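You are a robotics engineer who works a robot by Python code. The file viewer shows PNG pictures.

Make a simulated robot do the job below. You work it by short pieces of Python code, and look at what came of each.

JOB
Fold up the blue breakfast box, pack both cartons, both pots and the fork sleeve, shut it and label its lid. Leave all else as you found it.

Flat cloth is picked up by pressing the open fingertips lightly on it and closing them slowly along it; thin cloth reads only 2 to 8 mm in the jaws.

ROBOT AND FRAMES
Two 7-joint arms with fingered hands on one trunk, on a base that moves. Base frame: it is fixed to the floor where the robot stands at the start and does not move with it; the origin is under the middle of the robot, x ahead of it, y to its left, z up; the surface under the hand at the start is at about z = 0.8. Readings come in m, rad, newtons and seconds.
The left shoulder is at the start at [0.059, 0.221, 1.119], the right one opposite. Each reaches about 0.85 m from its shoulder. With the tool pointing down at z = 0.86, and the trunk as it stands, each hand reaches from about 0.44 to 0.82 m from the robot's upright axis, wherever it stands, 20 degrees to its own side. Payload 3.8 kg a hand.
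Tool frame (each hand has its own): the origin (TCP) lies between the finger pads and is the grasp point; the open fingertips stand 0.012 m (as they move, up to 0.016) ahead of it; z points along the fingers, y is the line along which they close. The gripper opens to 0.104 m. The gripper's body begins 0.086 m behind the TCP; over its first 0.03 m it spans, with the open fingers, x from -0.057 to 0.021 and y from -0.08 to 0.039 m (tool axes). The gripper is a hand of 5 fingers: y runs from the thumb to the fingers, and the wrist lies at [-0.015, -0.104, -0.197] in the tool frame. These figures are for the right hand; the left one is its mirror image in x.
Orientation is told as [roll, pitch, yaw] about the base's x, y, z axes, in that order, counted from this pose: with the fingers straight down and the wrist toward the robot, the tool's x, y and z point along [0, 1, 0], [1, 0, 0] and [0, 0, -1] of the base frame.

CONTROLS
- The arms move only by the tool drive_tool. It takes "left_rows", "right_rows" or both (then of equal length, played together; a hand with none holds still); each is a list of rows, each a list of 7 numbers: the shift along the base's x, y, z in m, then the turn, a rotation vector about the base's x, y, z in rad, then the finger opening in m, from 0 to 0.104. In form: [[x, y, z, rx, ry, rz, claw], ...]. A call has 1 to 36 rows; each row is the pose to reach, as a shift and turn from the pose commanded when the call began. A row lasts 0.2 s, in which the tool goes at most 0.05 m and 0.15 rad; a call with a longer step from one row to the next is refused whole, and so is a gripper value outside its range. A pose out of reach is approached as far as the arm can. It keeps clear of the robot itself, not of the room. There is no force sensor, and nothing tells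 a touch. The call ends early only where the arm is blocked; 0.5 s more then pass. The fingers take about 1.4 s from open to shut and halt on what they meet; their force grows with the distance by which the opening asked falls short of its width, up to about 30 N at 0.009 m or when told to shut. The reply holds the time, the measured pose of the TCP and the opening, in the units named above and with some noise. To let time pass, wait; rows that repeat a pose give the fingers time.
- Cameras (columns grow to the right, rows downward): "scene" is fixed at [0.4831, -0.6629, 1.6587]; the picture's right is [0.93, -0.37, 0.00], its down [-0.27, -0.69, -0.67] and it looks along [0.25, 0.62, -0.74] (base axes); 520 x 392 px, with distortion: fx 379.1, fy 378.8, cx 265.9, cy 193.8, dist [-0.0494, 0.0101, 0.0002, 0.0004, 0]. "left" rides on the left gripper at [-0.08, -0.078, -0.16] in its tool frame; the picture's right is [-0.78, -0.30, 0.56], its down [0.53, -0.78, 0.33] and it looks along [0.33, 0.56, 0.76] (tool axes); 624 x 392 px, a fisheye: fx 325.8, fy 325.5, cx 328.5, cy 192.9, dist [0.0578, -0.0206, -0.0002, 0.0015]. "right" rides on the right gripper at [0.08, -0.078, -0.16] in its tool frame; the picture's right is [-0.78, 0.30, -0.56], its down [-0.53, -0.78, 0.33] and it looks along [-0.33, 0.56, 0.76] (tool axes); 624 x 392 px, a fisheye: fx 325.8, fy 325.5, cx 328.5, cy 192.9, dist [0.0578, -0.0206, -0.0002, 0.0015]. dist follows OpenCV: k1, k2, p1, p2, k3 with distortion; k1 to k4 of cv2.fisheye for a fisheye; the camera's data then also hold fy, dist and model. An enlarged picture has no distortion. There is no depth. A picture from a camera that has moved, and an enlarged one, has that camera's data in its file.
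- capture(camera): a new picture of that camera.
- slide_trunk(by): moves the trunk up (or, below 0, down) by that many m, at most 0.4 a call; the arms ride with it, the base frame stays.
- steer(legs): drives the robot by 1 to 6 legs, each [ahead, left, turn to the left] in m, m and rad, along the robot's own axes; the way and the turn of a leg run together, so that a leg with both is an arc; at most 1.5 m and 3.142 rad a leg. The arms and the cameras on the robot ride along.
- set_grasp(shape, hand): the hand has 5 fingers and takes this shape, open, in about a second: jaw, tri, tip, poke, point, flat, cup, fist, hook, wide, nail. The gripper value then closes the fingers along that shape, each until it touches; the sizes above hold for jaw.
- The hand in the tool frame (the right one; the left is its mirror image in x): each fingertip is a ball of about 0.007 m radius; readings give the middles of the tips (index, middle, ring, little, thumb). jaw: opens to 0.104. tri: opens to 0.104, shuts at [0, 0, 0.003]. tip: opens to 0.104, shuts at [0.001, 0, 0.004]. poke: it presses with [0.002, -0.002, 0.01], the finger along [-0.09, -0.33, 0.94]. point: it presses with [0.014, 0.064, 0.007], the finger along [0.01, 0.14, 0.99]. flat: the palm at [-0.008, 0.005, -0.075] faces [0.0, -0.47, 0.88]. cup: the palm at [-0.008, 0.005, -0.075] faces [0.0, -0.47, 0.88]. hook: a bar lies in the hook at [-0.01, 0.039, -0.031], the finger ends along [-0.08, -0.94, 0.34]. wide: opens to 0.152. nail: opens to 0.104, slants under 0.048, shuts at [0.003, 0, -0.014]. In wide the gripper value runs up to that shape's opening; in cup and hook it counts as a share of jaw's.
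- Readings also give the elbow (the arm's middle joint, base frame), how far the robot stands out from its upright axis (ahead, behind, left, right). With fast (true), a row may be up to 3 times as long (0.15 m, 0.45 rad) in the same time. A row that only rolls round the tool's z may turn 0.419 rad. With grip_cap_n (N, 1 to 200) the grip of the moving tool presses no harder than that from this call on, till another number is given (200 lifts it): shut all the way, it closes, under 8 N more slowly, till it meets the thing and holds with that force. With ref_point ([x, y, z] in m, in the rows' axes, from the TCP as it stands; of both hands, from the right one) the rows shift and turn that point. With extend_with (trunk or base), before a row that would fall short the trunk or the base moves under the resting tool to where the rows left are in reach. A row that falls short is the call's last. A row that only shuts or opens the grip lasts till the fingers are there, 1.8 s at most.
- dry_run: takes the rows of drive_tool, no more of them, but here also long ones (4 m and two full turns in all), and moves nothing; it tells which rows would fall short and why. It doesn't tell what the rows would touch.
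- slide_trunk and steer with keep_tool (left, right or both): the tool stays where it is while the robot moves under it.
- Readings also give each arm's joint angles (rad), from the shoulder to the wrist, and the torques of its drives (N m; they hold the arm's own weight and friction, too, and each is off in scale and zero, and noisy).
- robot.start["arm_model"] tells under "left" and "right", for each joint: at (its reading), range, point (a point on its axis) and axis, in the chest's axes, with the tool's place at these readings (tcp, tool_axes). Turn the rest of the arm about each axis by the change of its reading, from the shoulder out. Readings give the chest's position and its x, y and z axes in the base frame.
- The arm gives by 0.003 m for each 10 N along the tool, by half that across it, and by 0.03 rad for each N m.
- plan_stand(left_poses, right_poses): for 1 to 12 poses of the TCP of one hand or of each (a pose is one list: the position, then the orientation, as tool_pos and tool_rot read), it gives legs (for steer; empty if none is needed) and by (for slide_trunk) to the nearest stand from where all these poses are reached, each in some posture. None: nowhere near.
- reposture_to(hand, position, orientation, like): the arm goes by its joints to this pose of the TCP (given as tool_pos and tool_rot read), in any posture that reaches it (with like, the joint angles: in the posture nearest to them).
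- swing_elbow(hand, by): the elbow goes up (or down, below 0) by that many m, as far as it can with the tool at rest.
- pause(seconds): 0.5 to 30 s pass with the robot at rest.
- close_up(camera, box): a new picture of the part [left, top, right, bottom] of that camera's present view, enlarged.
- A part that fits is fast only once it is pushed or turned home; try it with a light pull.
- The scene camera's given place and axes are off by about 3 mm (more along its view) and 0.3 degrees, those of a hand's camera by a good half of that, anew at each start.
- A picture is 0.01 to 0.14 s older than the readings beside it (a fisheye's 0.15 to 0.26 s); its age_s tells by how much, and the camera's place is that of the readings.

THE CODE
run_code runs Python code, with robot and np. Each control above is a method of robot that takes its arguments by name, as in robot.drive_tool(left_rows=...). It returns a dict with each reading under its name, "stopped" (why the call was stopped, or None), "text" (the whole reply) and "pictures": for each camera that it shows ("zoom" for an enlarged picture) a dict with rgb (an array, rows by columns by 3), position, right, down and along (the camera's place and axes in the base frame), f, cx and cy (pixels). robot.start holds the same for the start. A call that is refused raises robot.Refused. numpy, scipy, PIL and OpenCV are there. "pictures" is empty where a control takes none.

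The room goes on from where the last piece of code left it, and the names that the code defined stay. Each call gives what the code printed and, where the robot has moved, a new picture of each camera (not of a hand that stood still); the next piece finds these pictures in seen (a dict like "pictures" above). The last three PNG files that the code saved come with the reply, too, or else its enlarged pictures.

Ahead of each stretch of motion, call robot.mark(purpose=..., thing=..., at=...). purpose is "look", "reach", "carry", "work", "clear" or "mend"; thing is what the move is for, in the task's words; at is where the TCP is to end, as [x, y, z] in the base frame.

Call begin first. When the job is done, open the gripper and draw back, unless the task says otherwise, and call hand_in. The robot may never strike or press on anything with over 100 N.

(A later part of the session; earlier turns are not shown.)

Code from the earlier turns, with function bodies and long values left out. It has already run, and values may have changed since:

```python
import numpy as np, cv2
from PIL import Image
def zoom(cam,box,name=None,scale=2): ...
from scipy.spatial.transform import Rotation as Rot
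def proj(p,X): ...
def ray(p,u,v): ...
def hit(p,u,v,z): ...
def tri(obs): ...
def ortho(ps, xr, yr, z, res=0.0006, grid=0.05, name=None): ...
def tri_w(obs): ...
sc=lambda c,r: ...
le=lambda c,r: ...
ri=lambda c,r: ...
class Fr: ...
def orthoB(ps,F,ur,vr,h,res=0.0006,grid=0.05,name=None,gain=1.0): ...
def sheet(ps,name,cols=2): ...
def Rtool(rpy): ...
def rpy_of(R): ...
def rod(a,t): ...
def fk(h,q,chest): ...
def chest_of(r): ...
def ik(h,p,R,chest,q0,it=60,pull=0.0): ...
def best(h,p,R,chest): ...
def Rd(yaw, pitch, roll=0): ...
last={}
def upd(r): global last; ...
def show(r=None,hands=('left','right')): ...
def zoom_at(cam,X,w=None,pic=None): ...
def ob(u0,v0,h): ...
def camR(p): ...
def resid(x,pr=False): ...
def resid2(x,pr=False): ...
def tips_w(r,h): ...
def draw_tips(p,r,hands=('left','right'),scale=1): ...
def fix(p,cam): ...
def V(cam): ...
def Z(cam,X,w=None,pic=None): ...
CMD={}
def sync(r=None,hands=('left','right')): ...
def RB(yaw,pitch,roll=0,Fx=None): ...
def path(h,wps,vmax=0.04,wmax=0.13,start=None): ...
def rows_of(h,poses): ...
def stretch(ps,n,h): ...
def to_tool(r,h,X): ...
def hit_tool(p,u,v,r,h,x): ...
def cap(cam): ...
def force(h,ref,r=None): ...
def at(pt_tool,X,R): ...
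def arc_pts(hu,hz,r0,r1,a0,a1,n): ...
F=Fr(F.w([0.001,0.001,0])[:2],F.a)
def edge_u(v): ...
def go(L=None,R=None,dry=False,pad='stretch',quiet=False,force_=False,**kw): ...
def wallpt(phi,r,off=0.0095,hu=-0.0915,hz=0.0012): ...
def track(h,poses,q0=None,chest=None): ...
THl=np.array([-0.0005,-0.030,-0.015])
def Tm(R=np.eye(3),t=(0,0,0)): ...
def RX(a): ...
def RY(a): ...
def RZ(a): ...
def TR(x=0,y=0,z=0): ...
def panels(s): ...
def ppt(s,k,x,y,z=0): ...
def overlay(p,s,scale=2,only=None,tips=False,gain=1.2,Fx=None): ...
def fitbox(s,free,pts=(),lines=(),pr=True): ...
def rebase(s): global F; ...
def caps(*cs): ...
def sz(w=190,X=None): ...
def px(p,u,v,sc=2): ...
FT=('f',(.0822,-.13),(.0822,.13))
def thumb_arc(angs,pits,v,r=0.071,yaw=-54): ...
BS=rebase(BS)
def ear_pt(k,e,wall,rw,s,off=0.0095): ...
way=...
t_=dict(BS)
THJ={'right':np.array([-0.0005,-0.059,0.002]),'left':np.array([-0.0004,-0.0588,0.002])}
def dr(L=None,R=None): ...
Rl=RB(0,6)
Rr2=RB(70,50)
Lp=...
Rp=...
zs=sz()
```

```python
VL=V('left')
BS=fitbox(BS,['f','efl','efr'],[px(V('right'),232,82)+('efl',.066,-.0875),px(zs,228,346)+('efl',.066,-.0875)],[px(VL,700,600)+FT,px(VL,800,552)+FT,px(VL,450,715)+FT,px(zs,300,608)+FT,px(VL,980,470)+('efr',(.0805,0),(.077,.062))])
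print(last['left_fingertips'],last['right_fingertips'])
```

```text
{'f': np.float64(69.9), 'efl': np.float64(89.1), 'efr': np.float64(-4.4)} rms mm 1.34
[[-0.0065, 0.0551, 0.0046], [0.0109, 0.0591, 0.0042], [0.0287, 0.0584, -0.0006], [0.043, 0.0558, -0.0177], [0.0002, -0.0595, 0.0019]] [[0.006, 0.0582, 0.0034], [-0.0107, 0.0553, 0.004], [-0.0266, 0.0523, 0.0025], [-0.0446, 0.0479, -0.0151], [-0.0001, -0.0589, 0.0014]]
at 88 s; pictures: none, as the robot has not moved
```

```python
sync()
Rl=RB(0,12)
Lp=path('left',[(F.w([-0.114,-0.112,0.085]),Rl,0.06,2),(F.w([-0.112,-0.112,0.060]),Rl,0.035,3),(None,None,0.0,1)])
robot.mark(purpose='reach',thing='blue breakfast box, front wall',at=list(Lp[-1][0]))
r=go(Lp)
def about(pose,c,rv):
    Q=Rot.from_rotvec(rv).as_matrix(); return (c+Q@(pose[0]-c),Q@pose[1],pose[2])
p0=(F.w([-0.100,-0.112,0.0635]),RB(0,6),0.0)
p1=about(p0,F.w([0,0.133,0]),F.R@[np.radians(-12),0,0])
Lp=path('left',[p0+(1,),(p1[0]+[0,0,0.005],p1[1],0.0,5)])
Rp=path('right',[(at(THJ['right'],F.w([0.137,-0.245,0.013]),Rr2),Rr2,None,6)])
robot.mark(purpose='work',thing='blue breakfast box, tilted to free its right flaps',at=list(Lp[-1][0]))
r=go(Lp,Rp)
caps(); t_=dict(BS); t_.update(rol=-12,dz=0.0277,dv=0.003,f=82,ol=12,ebl=12,dl=12,or_=-4)
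Image.fromarray(overlay(V('left'),t_)).save('a1.png'); Image.fromarray(overlay(V('right'),t_)).save('a2.png'); zs=sz(); Image.fromarray(overlay(zs,t_)).save('a3.png')
```

```text
t 90.7 stopped None base [-0.0051, -0.0019, 0.57] chest [0.0003, 0.0003, 1.19] [0.8345, 0.5415, -0.1024]
left B [-0.1124 -0.1124  0.0615] ypr [-0.2 11.9 -0.1] gap 0.0003 jaw q [1.34, 0.031, -1.857, 2.014, 0.36, -1.819, 1.95] elb [0.151 0.339 1.082] tau [7.58, -2.39, 6.75, 1.82, -0.82, -0.4, -0.08]
  err left [-0.4 -0.4  1.5] rot [-0.1  0.1 -0.2] tipsB [[-0.1064, -0.1173, 0.0592], [-0.1054, -0.1005, 0.0604], [-0.1071, -0.0854, 0.0623], [-0.1123, -0.0697, 0.0742], [-0.12, -0.1126, 0.0577]]
t 92.7 stopped None base [-0.0051, -0.0019, 0.57] chest [0.0006, -0.0005, 1.1891] [0.8345, 0.5415, -0.1016]
left B [-0.102  -0.093   0.1196] ypr [  1.1   6.1 -12. ] gap 0.0001 jaw q [1.384, 0.274, -1.677, 2.218, 0.463, -1.67, 1.939] elb [0.118 0.399 1.101] tau [7.71, -1.81, 7.47, 1.46, -0.84, -0.14, 0.0]
right B [ 0.1488 -0.2104  0.062 ] ypr [69.9 49.8  0.1] gap 0.1022 jaw q [0.712, 0.579, -0.38, 0.824, 2.26, -1.318, -1.761] elb [ 0.373 -0.199  0.996] tau [15.55, 3.9, 4.38, 4.85, 0.8, -0.09, -0.04]
  err left [-2.   0.5  1.5] rot [ 0.1 -0.3 -0.1] tipsB [[-0.0965, -0.1002, 0.1169], [-0.0971, -0.0823, 0.1148], [-0.0992, -0.0664, 0.1164], [-0.1012, -0.0483, 0.1236], [-0.1092, -0.095, 0.1168]]
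  err right [-0.2  0.2  2.5] rot [-0.1  0.1  0. ] tipsB [[0.1574, -0.1715, 0.1047], [0.1735, -0.1758, 0.1048], [0.1891, -0.1839, 0.108], [0.1959, -0.204, 0.1144], [0.1362, -0.2451, 0.0161]]
at 93 s; pictures: scene, right, left, a1.png, a2.png, a3.png
```

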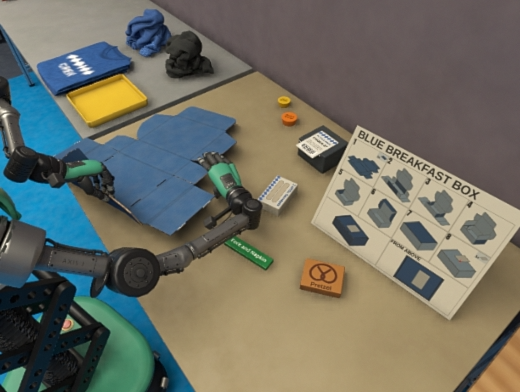

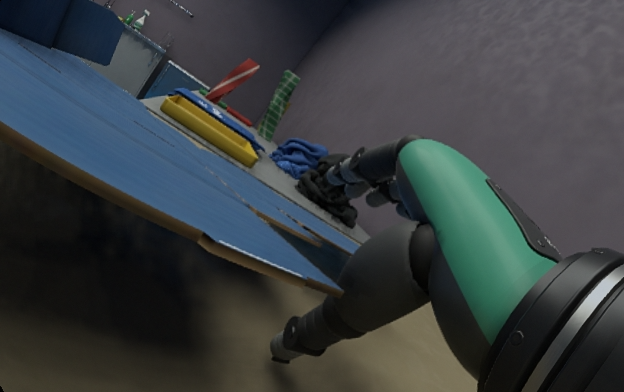

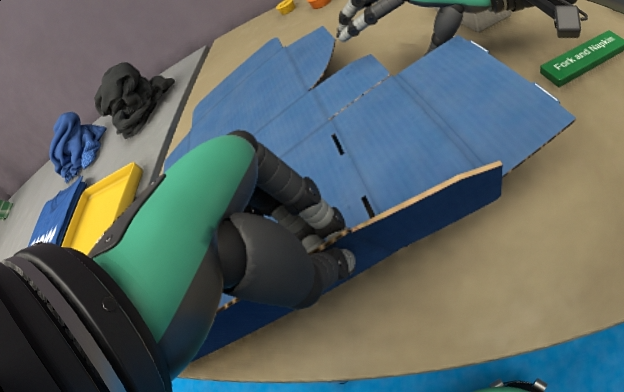

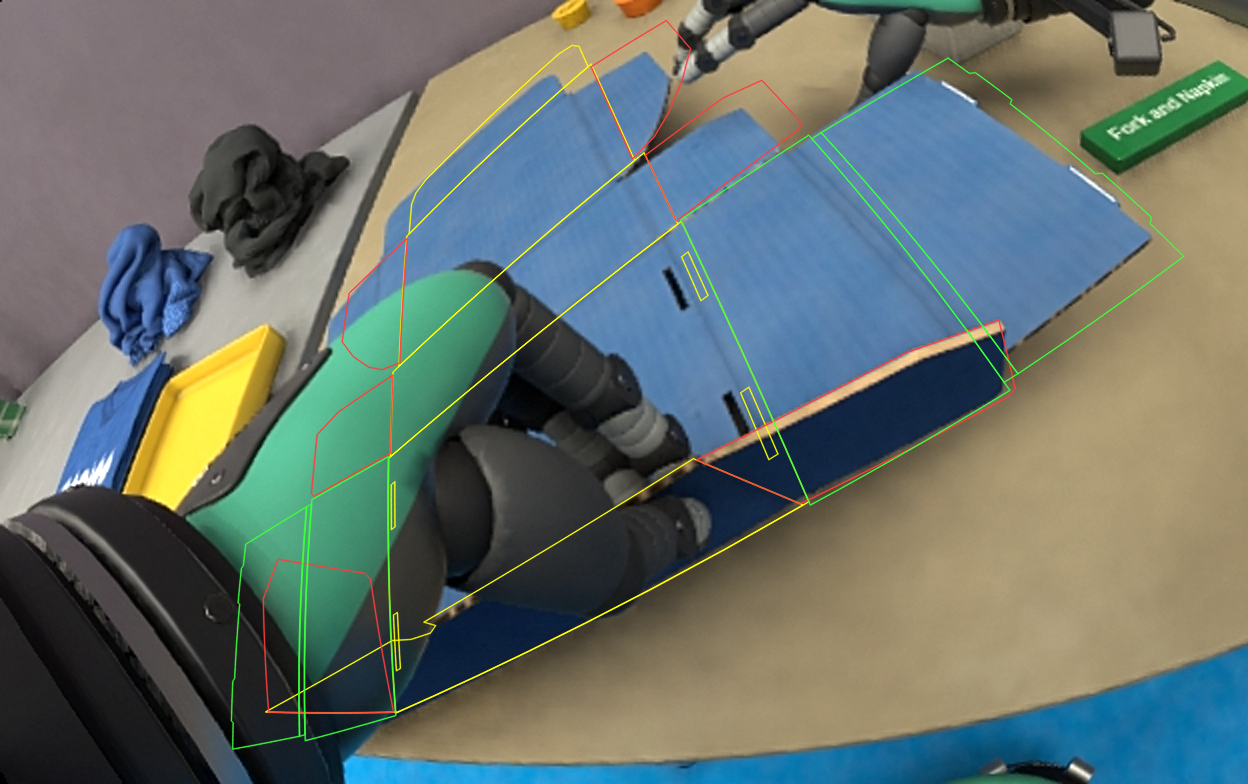

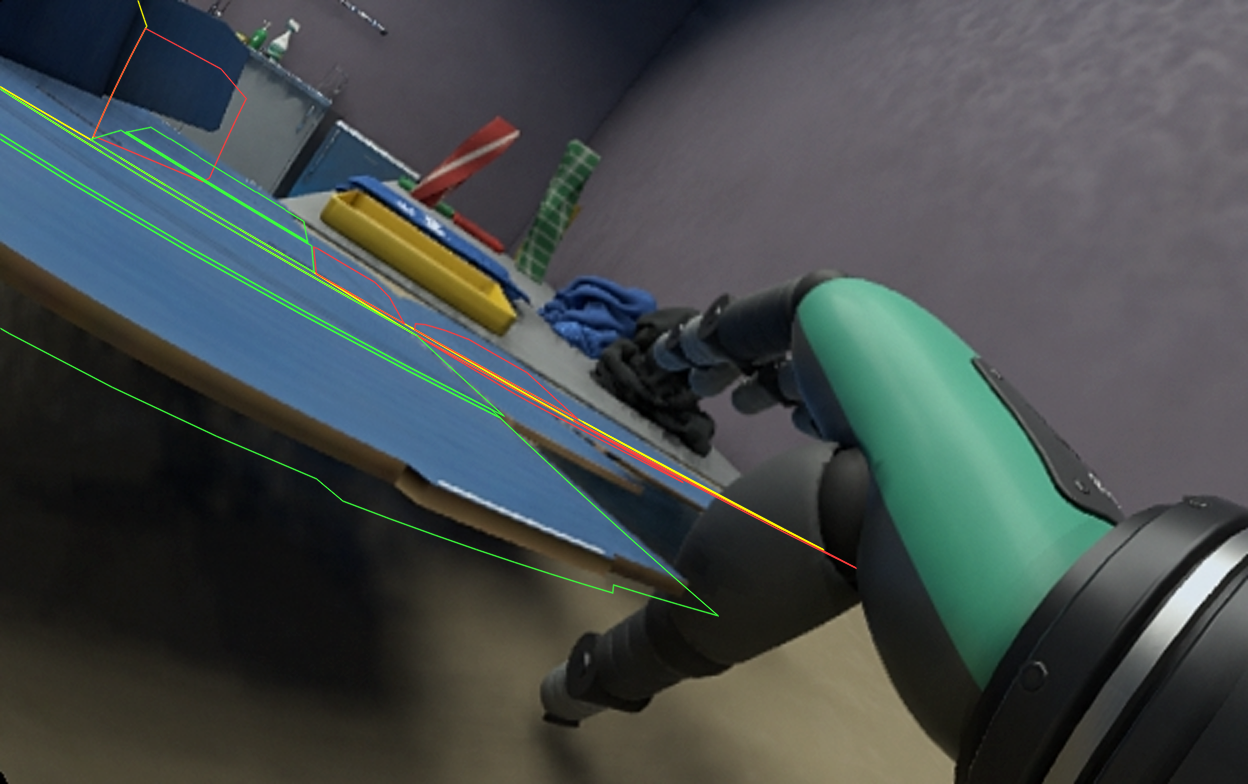

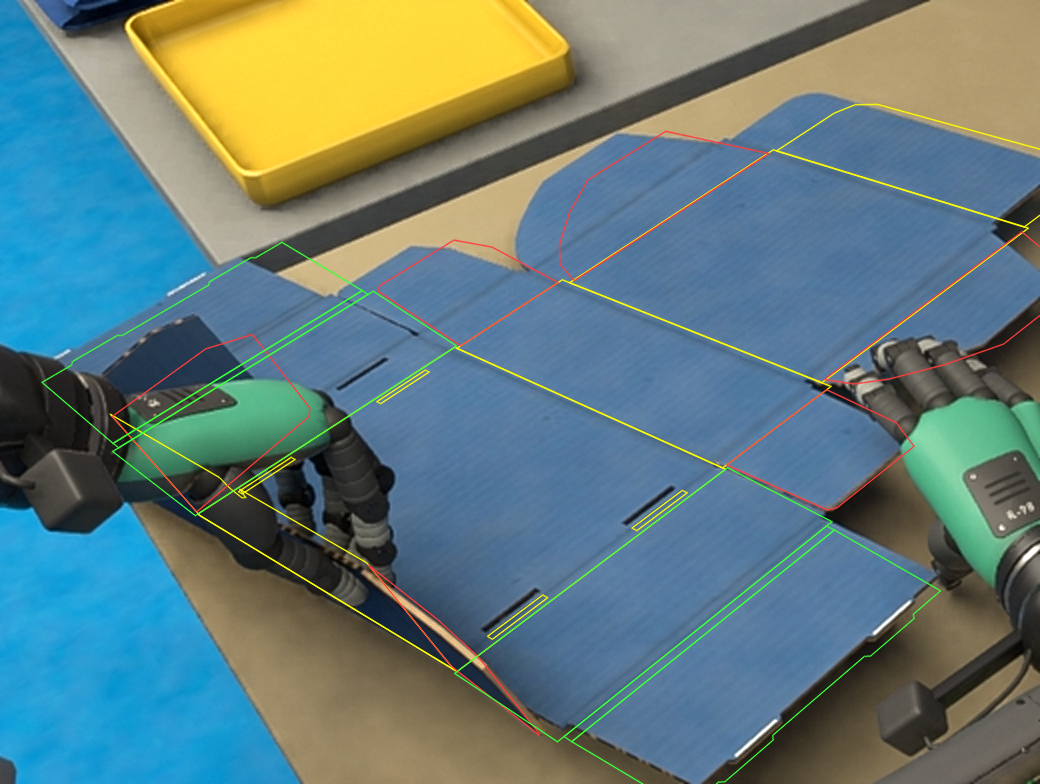

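```python
VL=V('left');VR=V('right')
pts=[px(zs,411,247)+('ebl',.066,.0875),px(zs,618,133)+('dl',.148,.075),px(zs,247,261)+('il',.082,-.086),px(zs,362,374)+('base',.0485,.127),px(zs,649,506)+('base',.0485,-.127),px(zs,510,610)+('base',-.0485,-.127),px(zs,935,576)+('ir',.082,.086),
px(VL,676,289)+('base',.0485,-.127),px(VL,1150,237)+('ir',.082,-.086),px(VL,914,74)+('ir',.082,.086),px(VL,742,109)+('ebr',.066,-.0875),px(VL,645,53)+('dr',.148,-.075),px(VL,1000,325)+('efr',.066,.0875)]
t_=fitbox(t_,['du','dv','dz','yaw','pit','rol','ol','ebl','dl','or_','ebr','b','lid','f'],pts)
for k,x,y in (('ebr',.066,-.0875),('ebr',.007,-.0875),('ebr',.04,-.06),('ebr',.04,0),('ir',.082,.086),('or_',.0845,.093),('dr',.078,-.075),('base',-.09,.13),('base',.09,.13)): print(k,x,y,ppt(t_,k,x,y).round(3))
Image.fromarray(overlay(V('right'),t_)).save('a2.png'); Image.fromarray(overlay(zs,t_)).save('a3.png')
```

```text
{'du': np.float64(-0.0054), 'dv': np.float64(0.0148), 'dz': np.float64(0.033), 'yaw': np.float64(2.8), 'pit': np.float64(-3.7), 'rol': np.float64(-7.9), 'ol': np.float64(1.3), 'ebl': np.float64(0.1), 'dl': np.float64(2.0), 'or_': np.float64(0.1), 'ebr': np.float64(-0.1), 'b': np.float64(2.9), 'lid': np.float64(-0.9), 'f': np.float64(73.2)} rms mm 0.74
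ebr 0.066 -0.0875 [ 0.164 -0.193  0.057]
ebr 0.007 -0.0875 [ 0.105 -0.196  0.058]
ebr 0.04 -0.06 [ 0.137 -0.167  0.054]
ebr 0.04 0 [ 0.133 -0.107  0.046]
ir 0.082 0.086 [ 0.098 -0.283  0.071]
or_ 0.0845 0.093 [ 0.1   -0.196  0.058]
dr 0.078 -0.075 [ 0.259 -0.166  0.052]
base -0.09 0.13 [-0.103  0.139  0.022]
base 0.09 0.13 [0.077 0.148 0.01 ]
at 93 s; pictures: a2.png, a3.png
```

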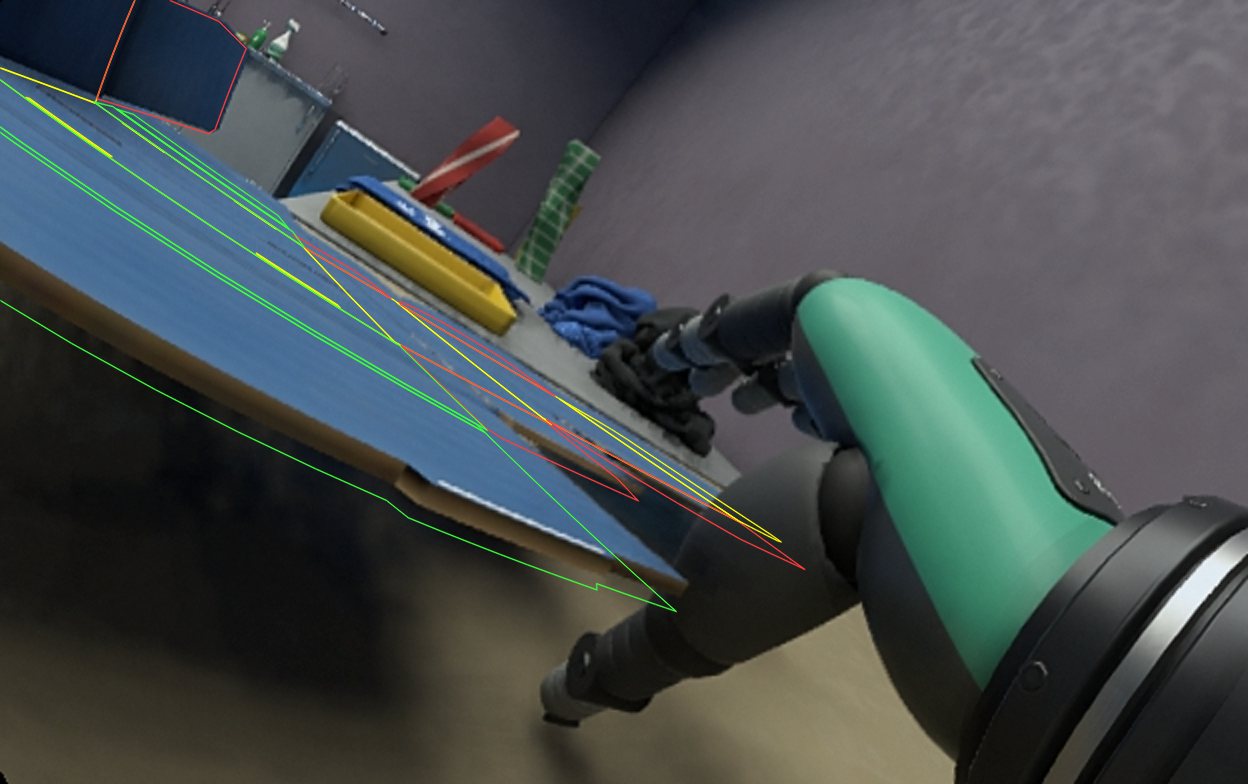

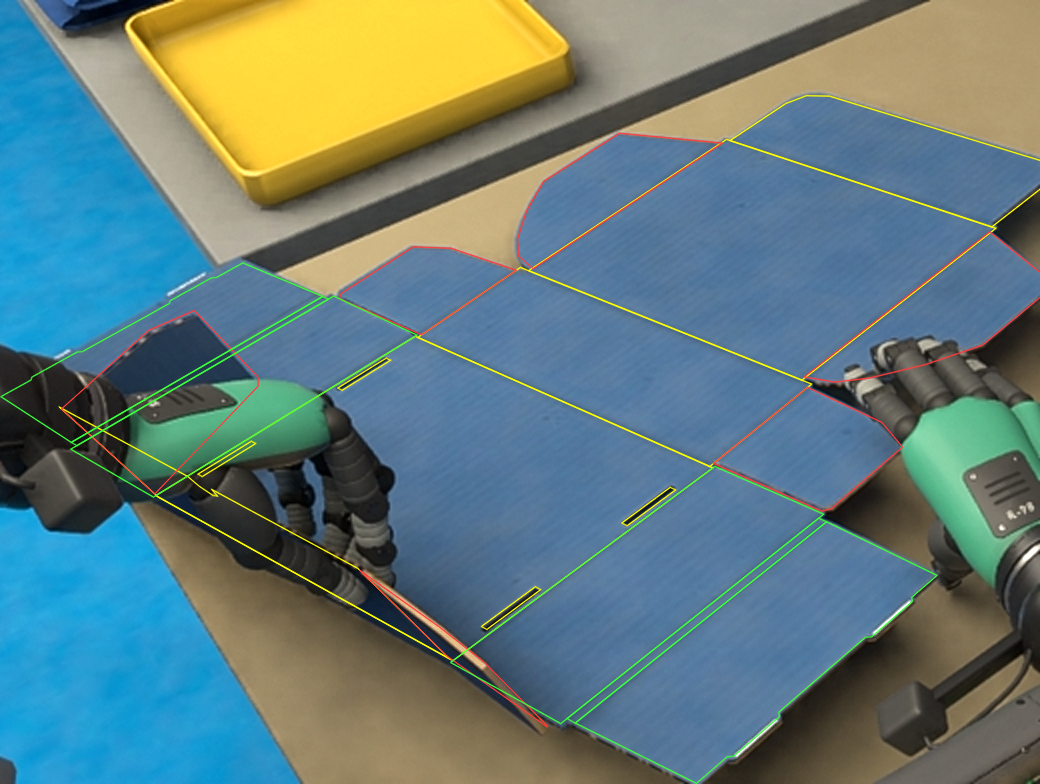

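```python
sync(hands=('right',))
flat=dict(t_); flat.update(du=-0.003,dv=0.016,dz=0,pit=0,rol=0,yaw=2.0,b=0,lid=0,ol=0,dl=0)
def mix(a,b,w): return {k:a[k]*(1-w)+b[k]*w for k in a}
def rear(s,e,rw=0.047,ss=0.063,off=0.0095):
    s=dict(s); s['ebr']=e; return ppt(s,'ebr',rw,-ss,-off)
seq=[(0,-22,72,50),(0,-14,72,50),(0.15,0,73,48),(0.4,14,74,46),(0.65,28,75,43),(0.85,42,76,40),(1,56,77,37),(1,70,78,34)]
Rp=[(at(THJ['right'],F.w([0.14,-0.21,0.018]),Rr2),Rr2,0.104)]; Lp=[tuple(CMD['left'])]
Lend=(F.w([-0.101,-0.102,0.059]),RB(1.5,6),0.0); La=tuple(CMD['left'])
for w_,e_,y_,p_ in seq:
    R_=RB(y_,p_); X=rear(mix(t_,flat,w_),e_); print(X.round(3)); Rp.append((at(THJ['right'],F.w(X),R_),R_,0.104))
    Lp.append((La[0]*(1-w_)+Lend[0]*w_,Rot.from_rotvec(Rot.from_matrix(Lend[1]@La[1].T).as_rotvec()*w_).as_matrix()@La[1],0.0))
robot.mark(purpose='work',thing='blue breakfast box, right back ear',at=list(Rp[-1][0]))
r=go(Lp,Rp)
caps(); t2=dict(flat); t2.update(ebr=70,f=82)
Image.fromarray(overlay(V('left'),t2)).save('a1.png'); Image.fromarray(overlay(V('right'),t2)).save('a2.png'); zs=sz(); Image.fromarray(overlay(zs,t2)).save('a3.png')
```

```text
[ 0.143 -0.166  0.021]
[ 0.144 -0.169  0.03 ]
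[ 0.143 -0.171  0.037]
[ 0.143 -0.171  0.039]
[ 0.142 -0.168  0.041]
[ 0.142 -0.162  0.044]
[ 0.141 -0.153  0.048]
[ 0.141 -0.14   0.057]
t 95.0 stopped None base [-0.0051, -0.0019, 0.57] chest [-0.0008, -0.0001, 1.1875] [0.8345, 0.5414, -0.1023]
left B [-0.1042 -0.1014  0.064 ] ypr [ 1.6  6.4 -0.1] gap 0.0001 jaw q [1.349, 0.089, -1.785, 2.009, 0.466, -1.773, 1.904] elb [0.148 0.356 1.084] tau [6.53, -1.62, 4.75, 1.18, -0.07, 0.33, -0.22]
right B [ 0.1499 -0.0944  0.0903] ypr [77.8 34.1  0.2] gap 0.0981 jaw q [0.853, 0.552, -0.628, 1.112, 1.99, -1.129, -1.389] elb [ 0.39  -0.175  1.011] tau [18.21, 1.89, 5.8, 4.59, 0.67, 0.15, 0.0]
  err left [-3.2  0.6  5. ] rot [-0.1 -0.4  0.1] tipsB [[-0.0977, -0.1074, 0.0603], [-0.0996, -0.0899, 0.0615], [-0.1039, -0.0731, 0.0648], [-0.1061, -0.0601, 0.0764], [-0.1102, -0.1026, 0.062]]
  err right [-0.6 -1.2 -1.5] rot [ 0.2  0.1 -0.1] tipsB [[0.1551, -0.0448, 0.1207], [0.1716, -0.0469, 0.1204], [0.1885, -0.0518, 0.124], [0.1985, -0.0684, 0.1347], [0.1386, -0.1412, 0.0562]]
at 95 s; pictures: scene, right, left, a1.png, a2.png, a3.png
```

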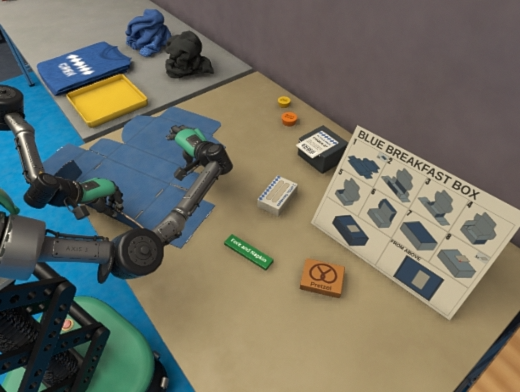

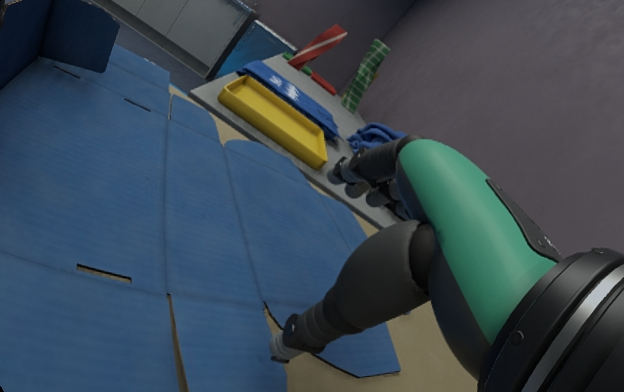

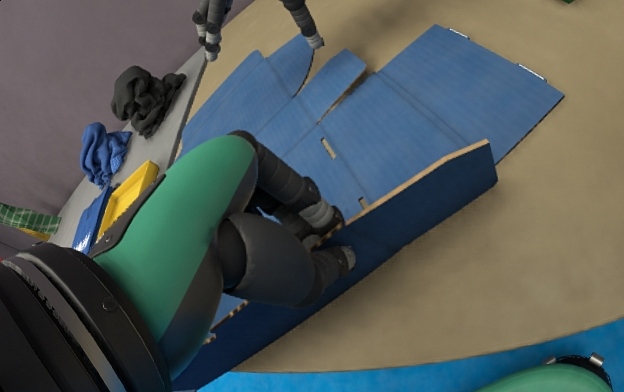

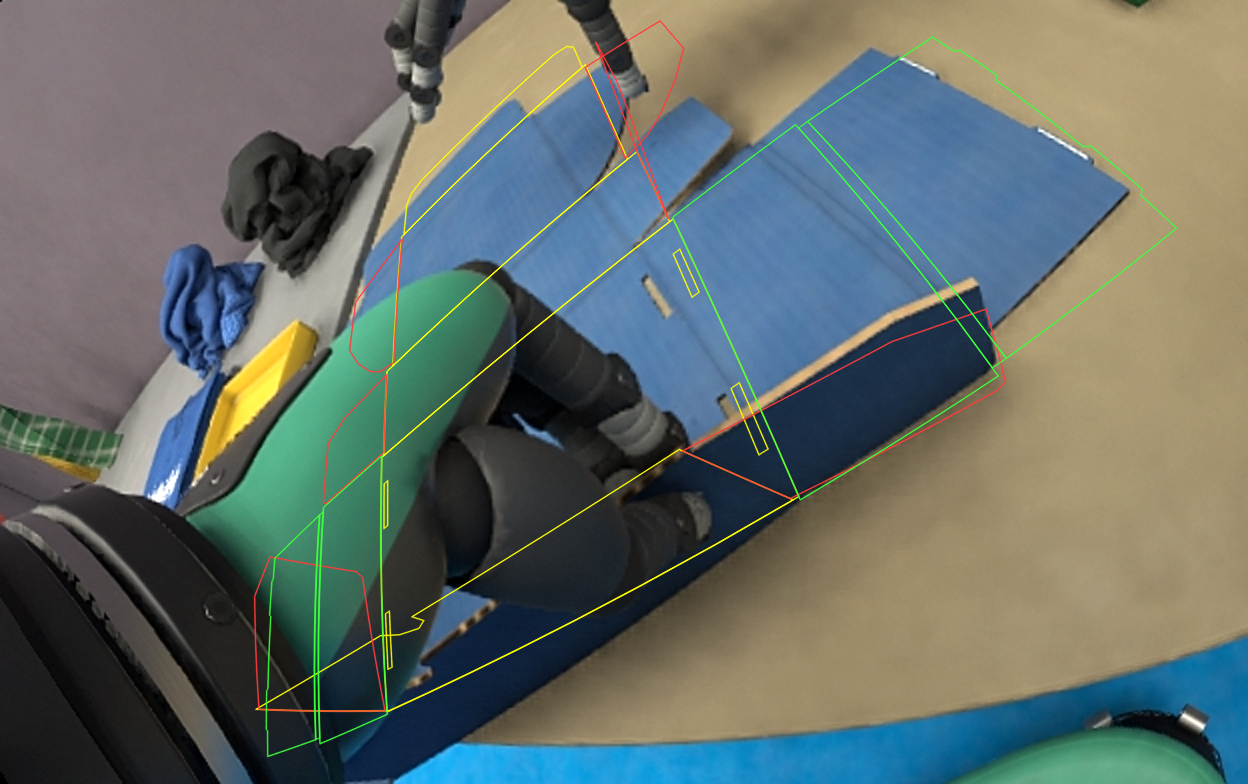

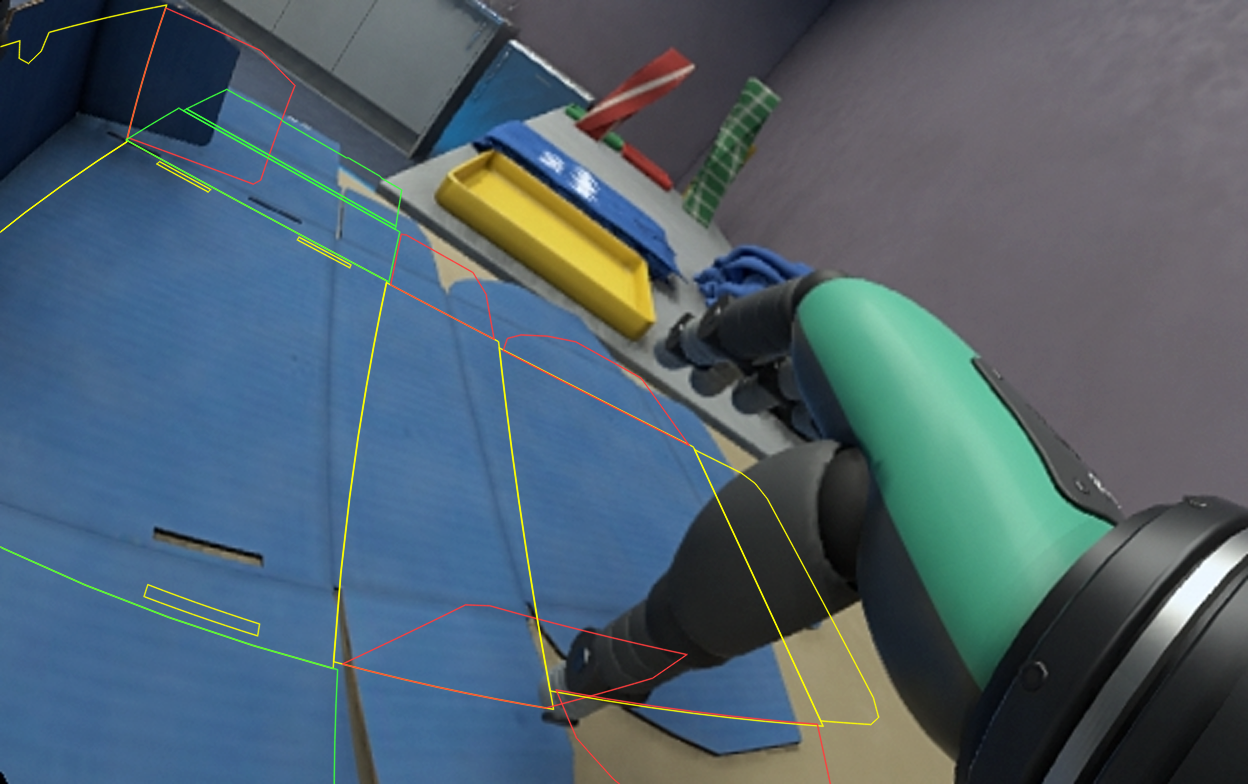

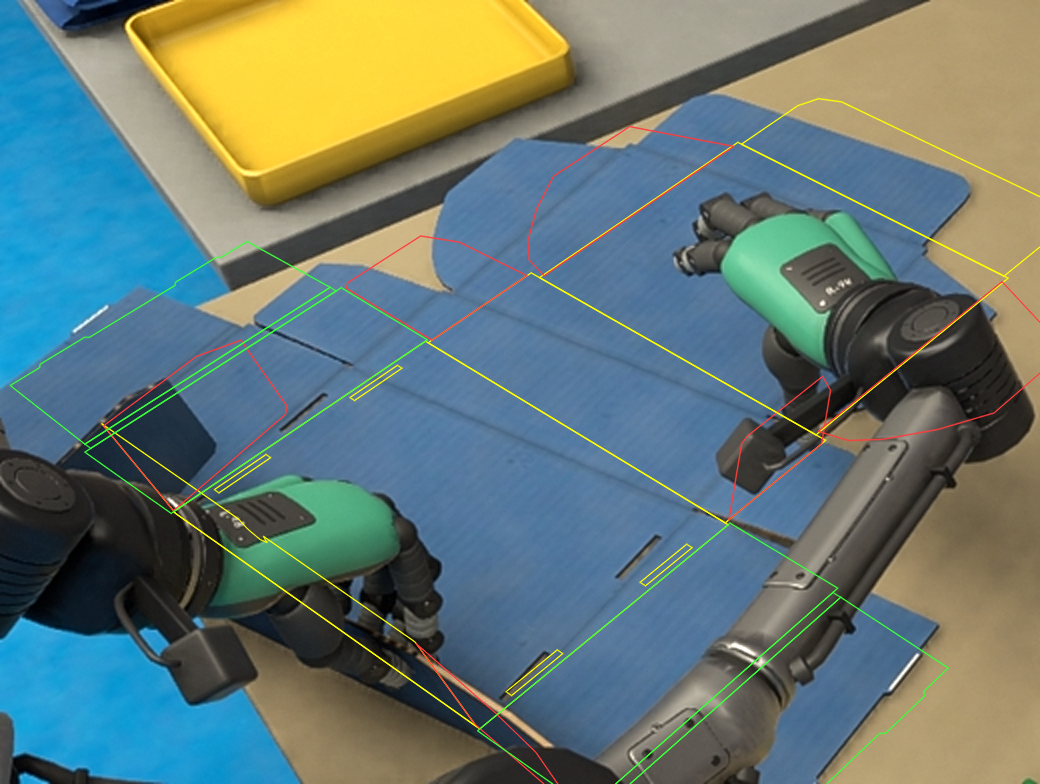

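```python
VL=V('left');VR=V('right')
pts=[px(zs,322,265)+('ebl',.066,.0875),px(zs,519,139)+('dl',.148,.075),px(zs,141,288)+('il',.082,-.086),px(zs,304,412)+('base',.0485,.127),px(zs,638,557)+('base',.0485,-.127),px(zs,937,625)+('ir',.082,.086),px(zs,995,315)+('dr',.148,-.075),
px(VL,656,297)+('base',.0485,-.127),px(VL,1129,191)+('ir',.082,-.086),px(VL,870,49)+('ir',.082,.086),px(VL,693,97)+('ebr',.066,-.0875),px(VL,731,127)+('ebr',.007,-.0875),px(VL,975,283)+('efr',.066,.0875),
px(VR,208,547)+('base',.0485,-.127),px(VR,800,741)+('dr',.148,-.075),px(VR,718,753)+('dr',.078,-.075),px(VR,238,42)+('efl',.066,-.0875),px(VR,212,142)+('efl',.007,-.0875)]
t2['ebr']=10
t2=fitbox(t2,['du','dv','yaw','ebr','f','efr','efl'],pts,[px(VL,470,620)+FT,px(VL,710,438)+FT])
BS=rebase(t2); BS.update(or_=0,ebl=0)
print(ppt(BS,'ebr',.04,-.0875).round(4),[round(edge_u(v),3) for v in (-0.13,0,0.08,0.13,0.22,0.3)], np.degrees(F.a), Fr((0,0),0.575,0).b(F.c)); show()
Image.fromarray(overlay(VL,BS)).save('a1.png'); Image.fromarray(overlay(VR,BS)).save('a2.png')
ze=Z('left',F.w([0.13,-0.2,0.01])); Image.fromarray(overlay(ze,BS,scale=1)).save('a3.png')
```

```text
{'du': np.float64(-0.0255), 'dv': np.float64(0.0261), 'yaw': np.float64(10.4), 'ebr': np.float64(8.1), 'f': np.float64(81.7), 'efr': np.float64(-5.7), 'efl': np.float64(85.2)} rms mm 1.44
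[ 0.1315 -0.2171  0.0136] [np.float64(-0.181), np.float64(-0.125), np.float64(-0.09), np.float64(-0.068), np.float64(-0.029), np.float64(0.006)] 40.75289418460843 [0.42284043 0.01382306 0.8       ]
t 95.0 stopped None base [-0.0051, -0.0019, 0.57] chest [-0.0008, -0.0001, 1.1875] [0.8345, 0.5414, -0.1023]
left B [-0.1005 -0.1112  0.064 ] ypr [-8.8  6.4 -0.1] gap 0.0001 jaw q [1.349, 0.089, -1.785, 2.009, 0.466, -1.773, 1.904] elb [0.148 0.356 1.084] tau [6.53, -1.62, 4.75, 1.18, -0.07, 0.33, -0.22]
right B [ 0.1506 -0.1502  0.0903] ypr [67.4 34.1  0.2] gap 0.0981 jaw q [0.853, 0.552, -0.628, 1.112, 1.99, -1.129, -1.389] elb [ 0.39  -0.175  1.011] tau [18.21, 1.89, 5.8, 4.59, 0.67, 0.15, 0.0]
at 95 s; pictures: a1.png, a2.png, a3.png
```

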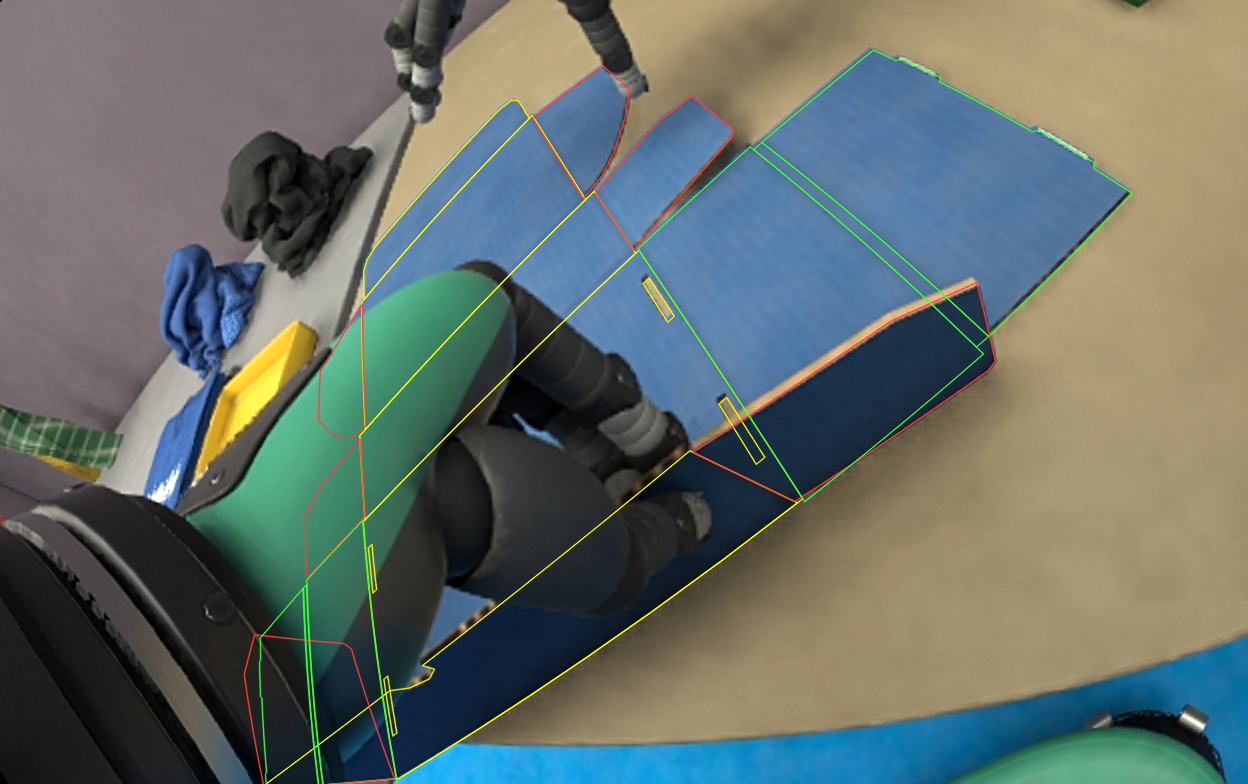

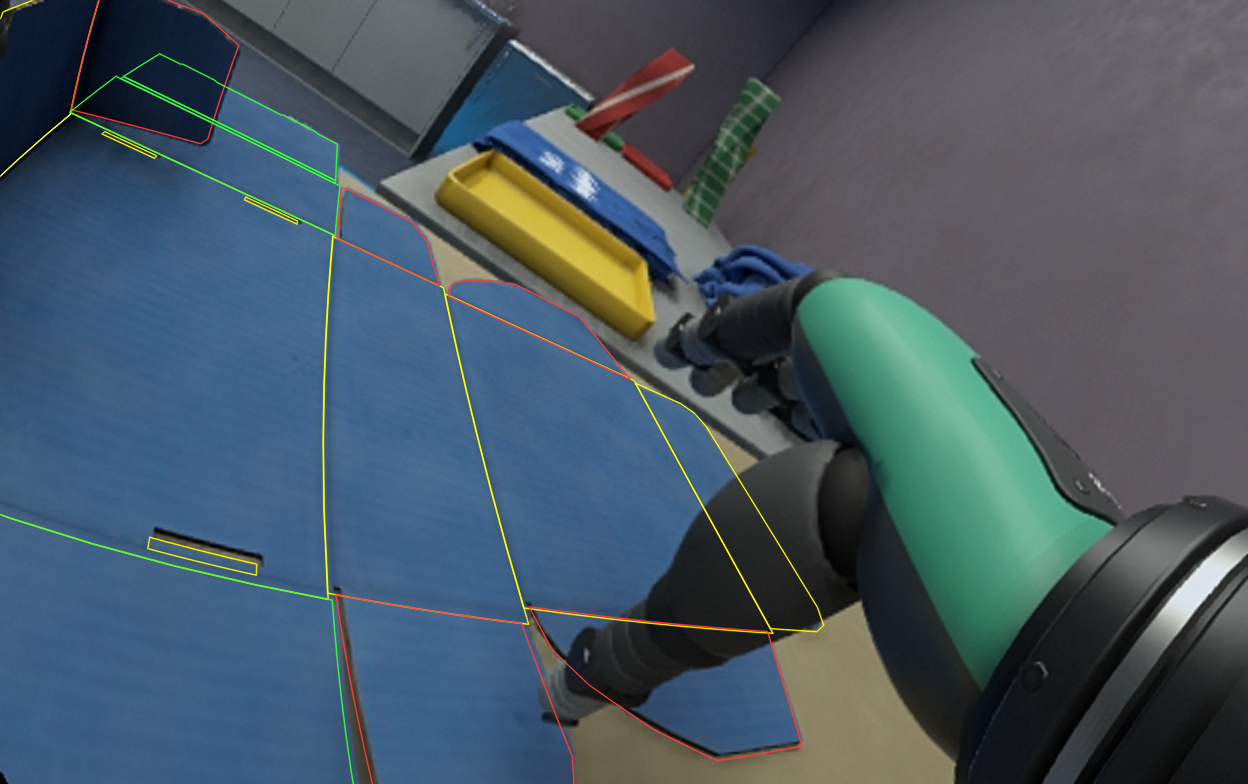

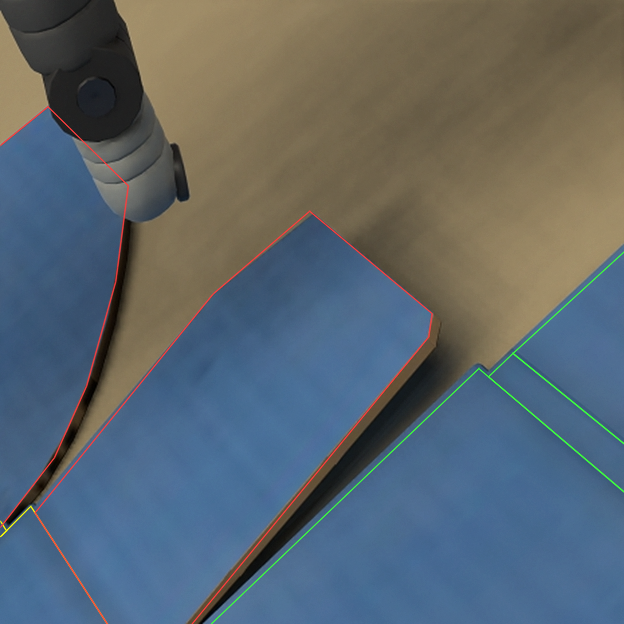

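```python
sync()
Rl=RB(-80,0); Rr2=RB(68,50)
Lp=path('left',[(None,None,0.04,1),(CMD['left'][0]+[0,0,0.055],None,0.06,2),(F.w([-0.02,0.02,0.115]),RB(-65,2),0.104),(F.w([0.005,0.033,0.03]),Rl,0.104),(F.w([0.005,0.033,0.002]),RB(-80,-1),0.104,2)])
Rp=path('right',[(at(THJ['right'],F.w([0.135,-0.245,0.04]),RB(68,44)),RB(68,44),0.104,3),(at(THJ['right'],F.w([0.133,-0.234,0.007]),Rr2),Rr2,0.104,3)])
print(len(Lp),len(Rp))
robot.mark(purpose='mend',thing='blue breakfast box, base panel and right back ear',at=list(Lp[-1][0]))
r=go(Lp,Rp)
caps(); BS['f']=78
Image.fromarray(overlay(V('left'),BS)).save('a1.png'); Image.fromarray(overlay(V('right'),BS)).save('a2.png'); Image.fromarray(overlay(Z('right',tips_w(last,'right')[4]),BS,scale=1)).save('a3.png')
```

```text
16 6
t 99.4 stopped None base [-0.0051, -0.0019, 0.57] chest [-0.0028, -0.002, 1.1888] [0.8347, 0.5416, -0.0997]
left B [0.0087 0.0307 0.0121] ypr [-80.2   1.8   1.2] gap 0.0928 jaw q [1.506, 0.808, -1.904, 1.881, 1.428, -0.513, -0.211] elb [-0.009  0.486  1.142] tau [1.76, -1.15, -1.84, -1.05, -0.38, -2.01, -0.26]
right B [ 0.1464 -0.2002  0.0545] ypr [68.1 50.  -0.2] gap 0.1012 jaw q [0.895, 0.407, -0.454, 0.564, 2.176, -1.436, -1.836] elb [ 0.387 -0.133  1.01 ] tau [16.67, 1.64, 2.59, 3.77, 0.44, -0.05, -0.11]
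  err left [ 3.7 -2.3 10.1] rot [-2.5 -1.7 -0.2] tipsB [[0.0134, -0.0274, 0.0109], [0.0294, -0.0232, 0.0098], [0.0466, -0.0234, 0.0138], [0.0589, -0.0168, 0.034], [-0.0009, 0.0887, 0.0094]]
  err right [ 0.2 -0.1  1. ] rot [-0.  -0.1 -0.1] tipsB [[0.1562, -0.1616, 0.0973], [0.1721, -0.1666, 0.0974], [0.1875, -0.1752, 0.1007], [0.1948, -0.1961, 0.1073], [0.1323, -0.2324, 0.0085]]
at 103 s; pictures: scene, right, left, a1.png, a2.png, a3.png
```

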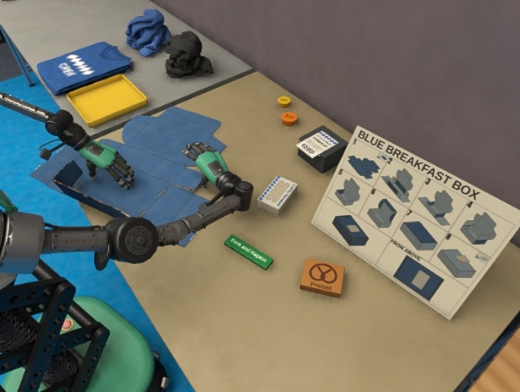

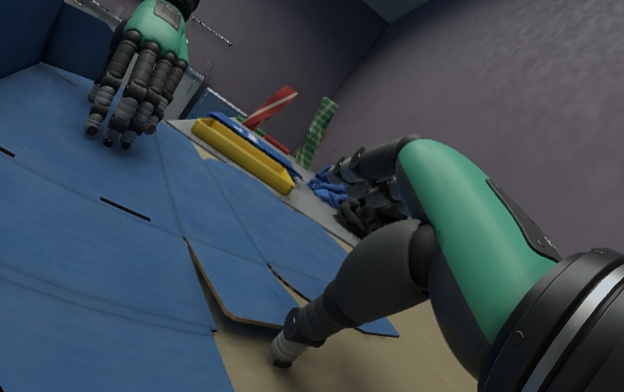

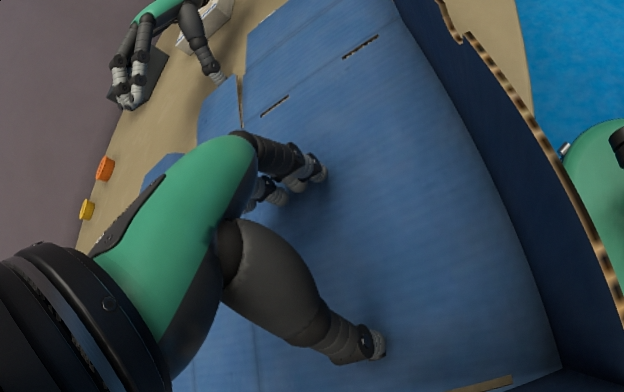

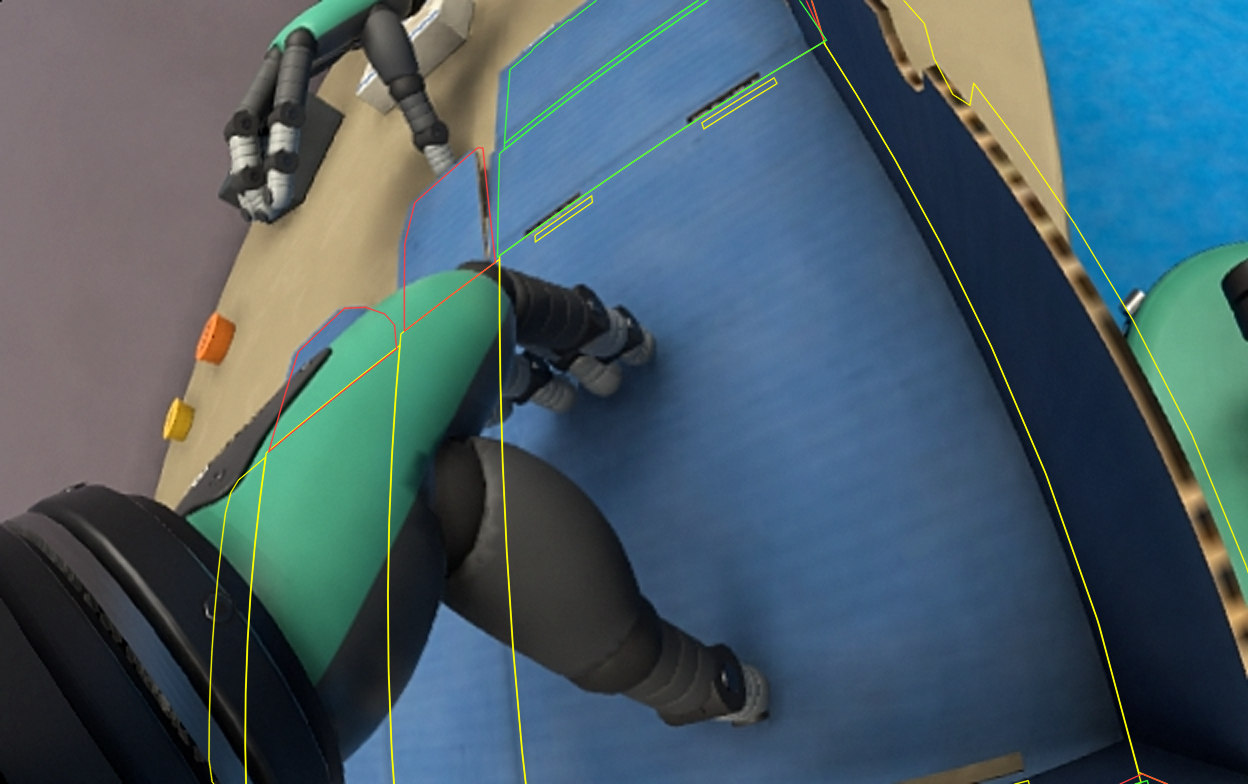

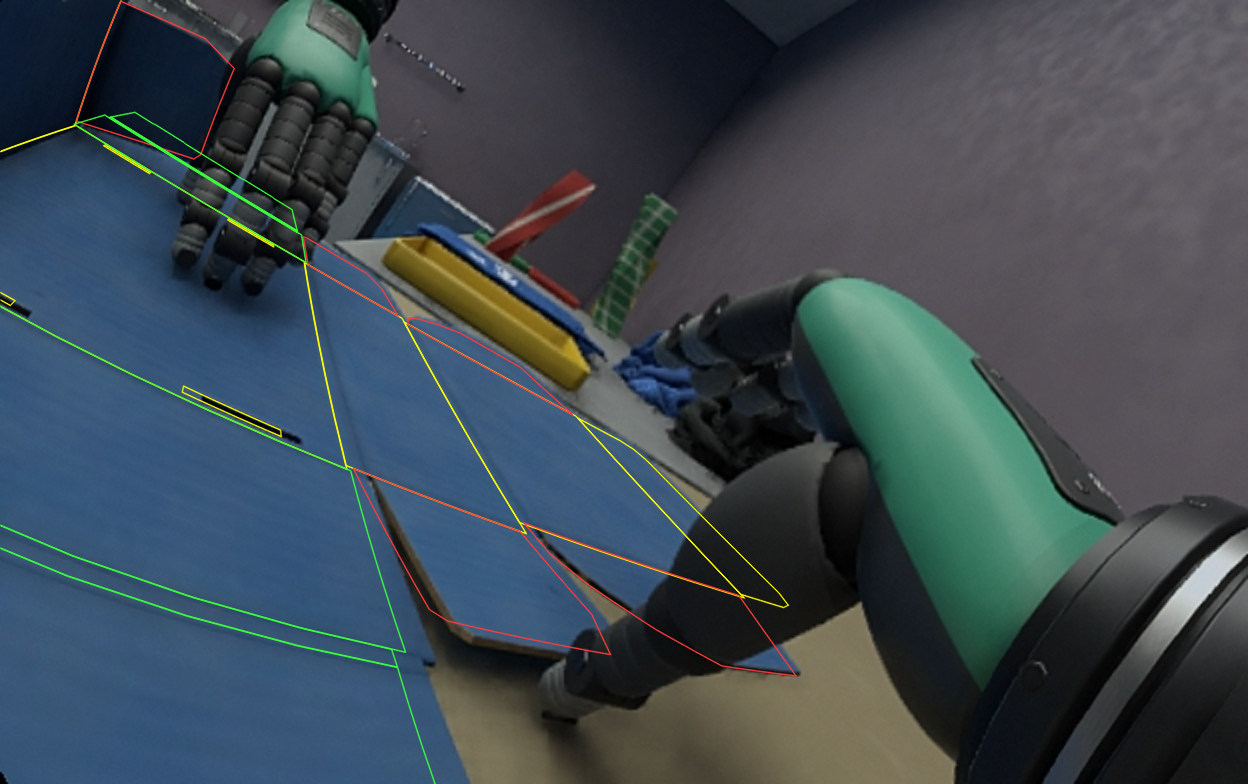

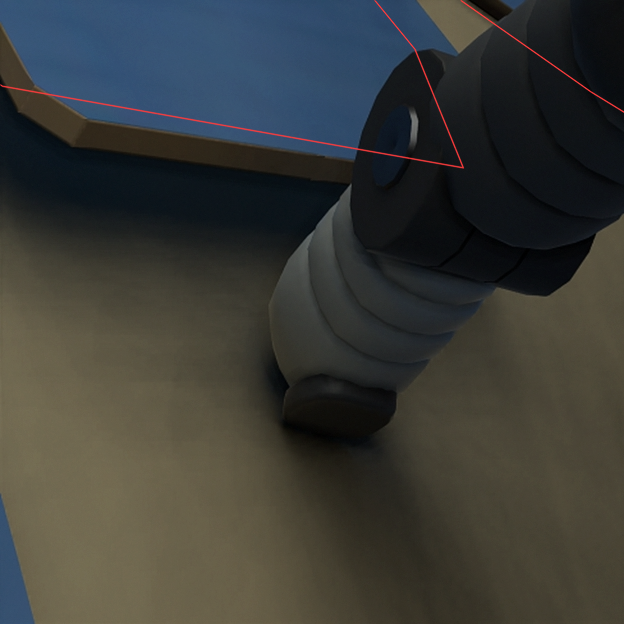

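```python
VL=V('left');VR=V('right')
pts=[px(VL,553,214)+('base',.0485,-.127),px(VL,724,98)+('base',-.0485,-.127),px(VL,500,72)+('ir',.082,.086),px(VR,250,420)+('base',.0485,-.127),px(VR,433,663)+('or_',.0845,.093),px(VR,469,638)+('ebr',.007,-.0875),px(VR,800,674)+('dr',.148,-.075),px(VL,1130,742)+('base',-.0915,.131),px(VL,478,152)+('ebr',.007,-.0875)]
BS=rebase(fitbox(BS,['du','dv','yaw','ebr','f'],pts,[px(VL,1030,200)+FT,px(VL,1195,500)+FT]))
print(ppt(BS,'ebr',.04,-.0875).round(4)); print(F.b(tips_w(last,'right')[4]))
Rp=path('right',[(at(THJ['right'],F.w([0.132,-0.212,0.007]),Rr2),Rr2,0.104,2),(at(THJ['right'],F.w([0.133,-0.199,0.009]),Rr2),Rr2,0.104,2)])
for e_,y_,p_ in [(24,69,48),(36,70,46),(50,72,42),(64,74,37)]:
    R_=RB(y_,p_); X=rear(BS,e_,rw=0.044,ss=0.066); print(X.round(3)); Rp.append((at(THJ['right'],F.w(X),R_),R_,0.104))
robot.mark(purpose='work',thing='blue breakfast box, right back ear',at=list(Rp[-1][0]))
r=go(None,Rp)
caps(); t2=dict(BS); t2.update(ebr=64)
Image.fromarray(overlay(V('left'),t2)).save('a1.png'); Image.fromarray(overlay(V('right'),t2)).save('a2.png')
```

```text
{'du': np.float64(0.0033), 'dv': np.float64(-0.0045), 'yaw': np.float64(1.0), 'ebr': np.float64(5.0), 'f': np.float64(80.5)} rms mm 1.3
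[ 0.1315 -0.2177  0.0089]
[ 0.12509099 -0.23000202  0.00853748]
[ 0.136 -0.195  0.019]
[ 0.135 -0.189  0.032]
[ 0.136 -0.18   0.046]
[ 0.136 -0.168  0.056]
t 107.3 stopped None base [-0.0051, -0.0019, 0.57] chest [-0.0022, -0.0015, 1.1901] [0.8347, 0.5416, -0.0994]
right B [ 0.1482 -0.1226  0.0935] ypr [73.9 37.  -0.3] gap 0.0958 jaw q [0.929, 0.438, -0.634, 0.929, 2.018, -1.267, -1.515] elb [ 0.393 -0.138  1.02 ] tau [18.73, 0.31, 5.04, 4.95, 0.82, 0.14, -0.07]
  err right [0.5 1.1 0. ] rot [-0.1 -0.2 -0.3] tipsB [[0.1565, -0.075, 0.1263], [0.1728, -0.0783, 0.1261], [0.1892, -0.0846, 0.1298], [0.1979, -0.1019, 0.1417], [0.136, -0.1656, 0.0575]]
at 109 s; pictures: scene, right, a1.png, a2.png
```

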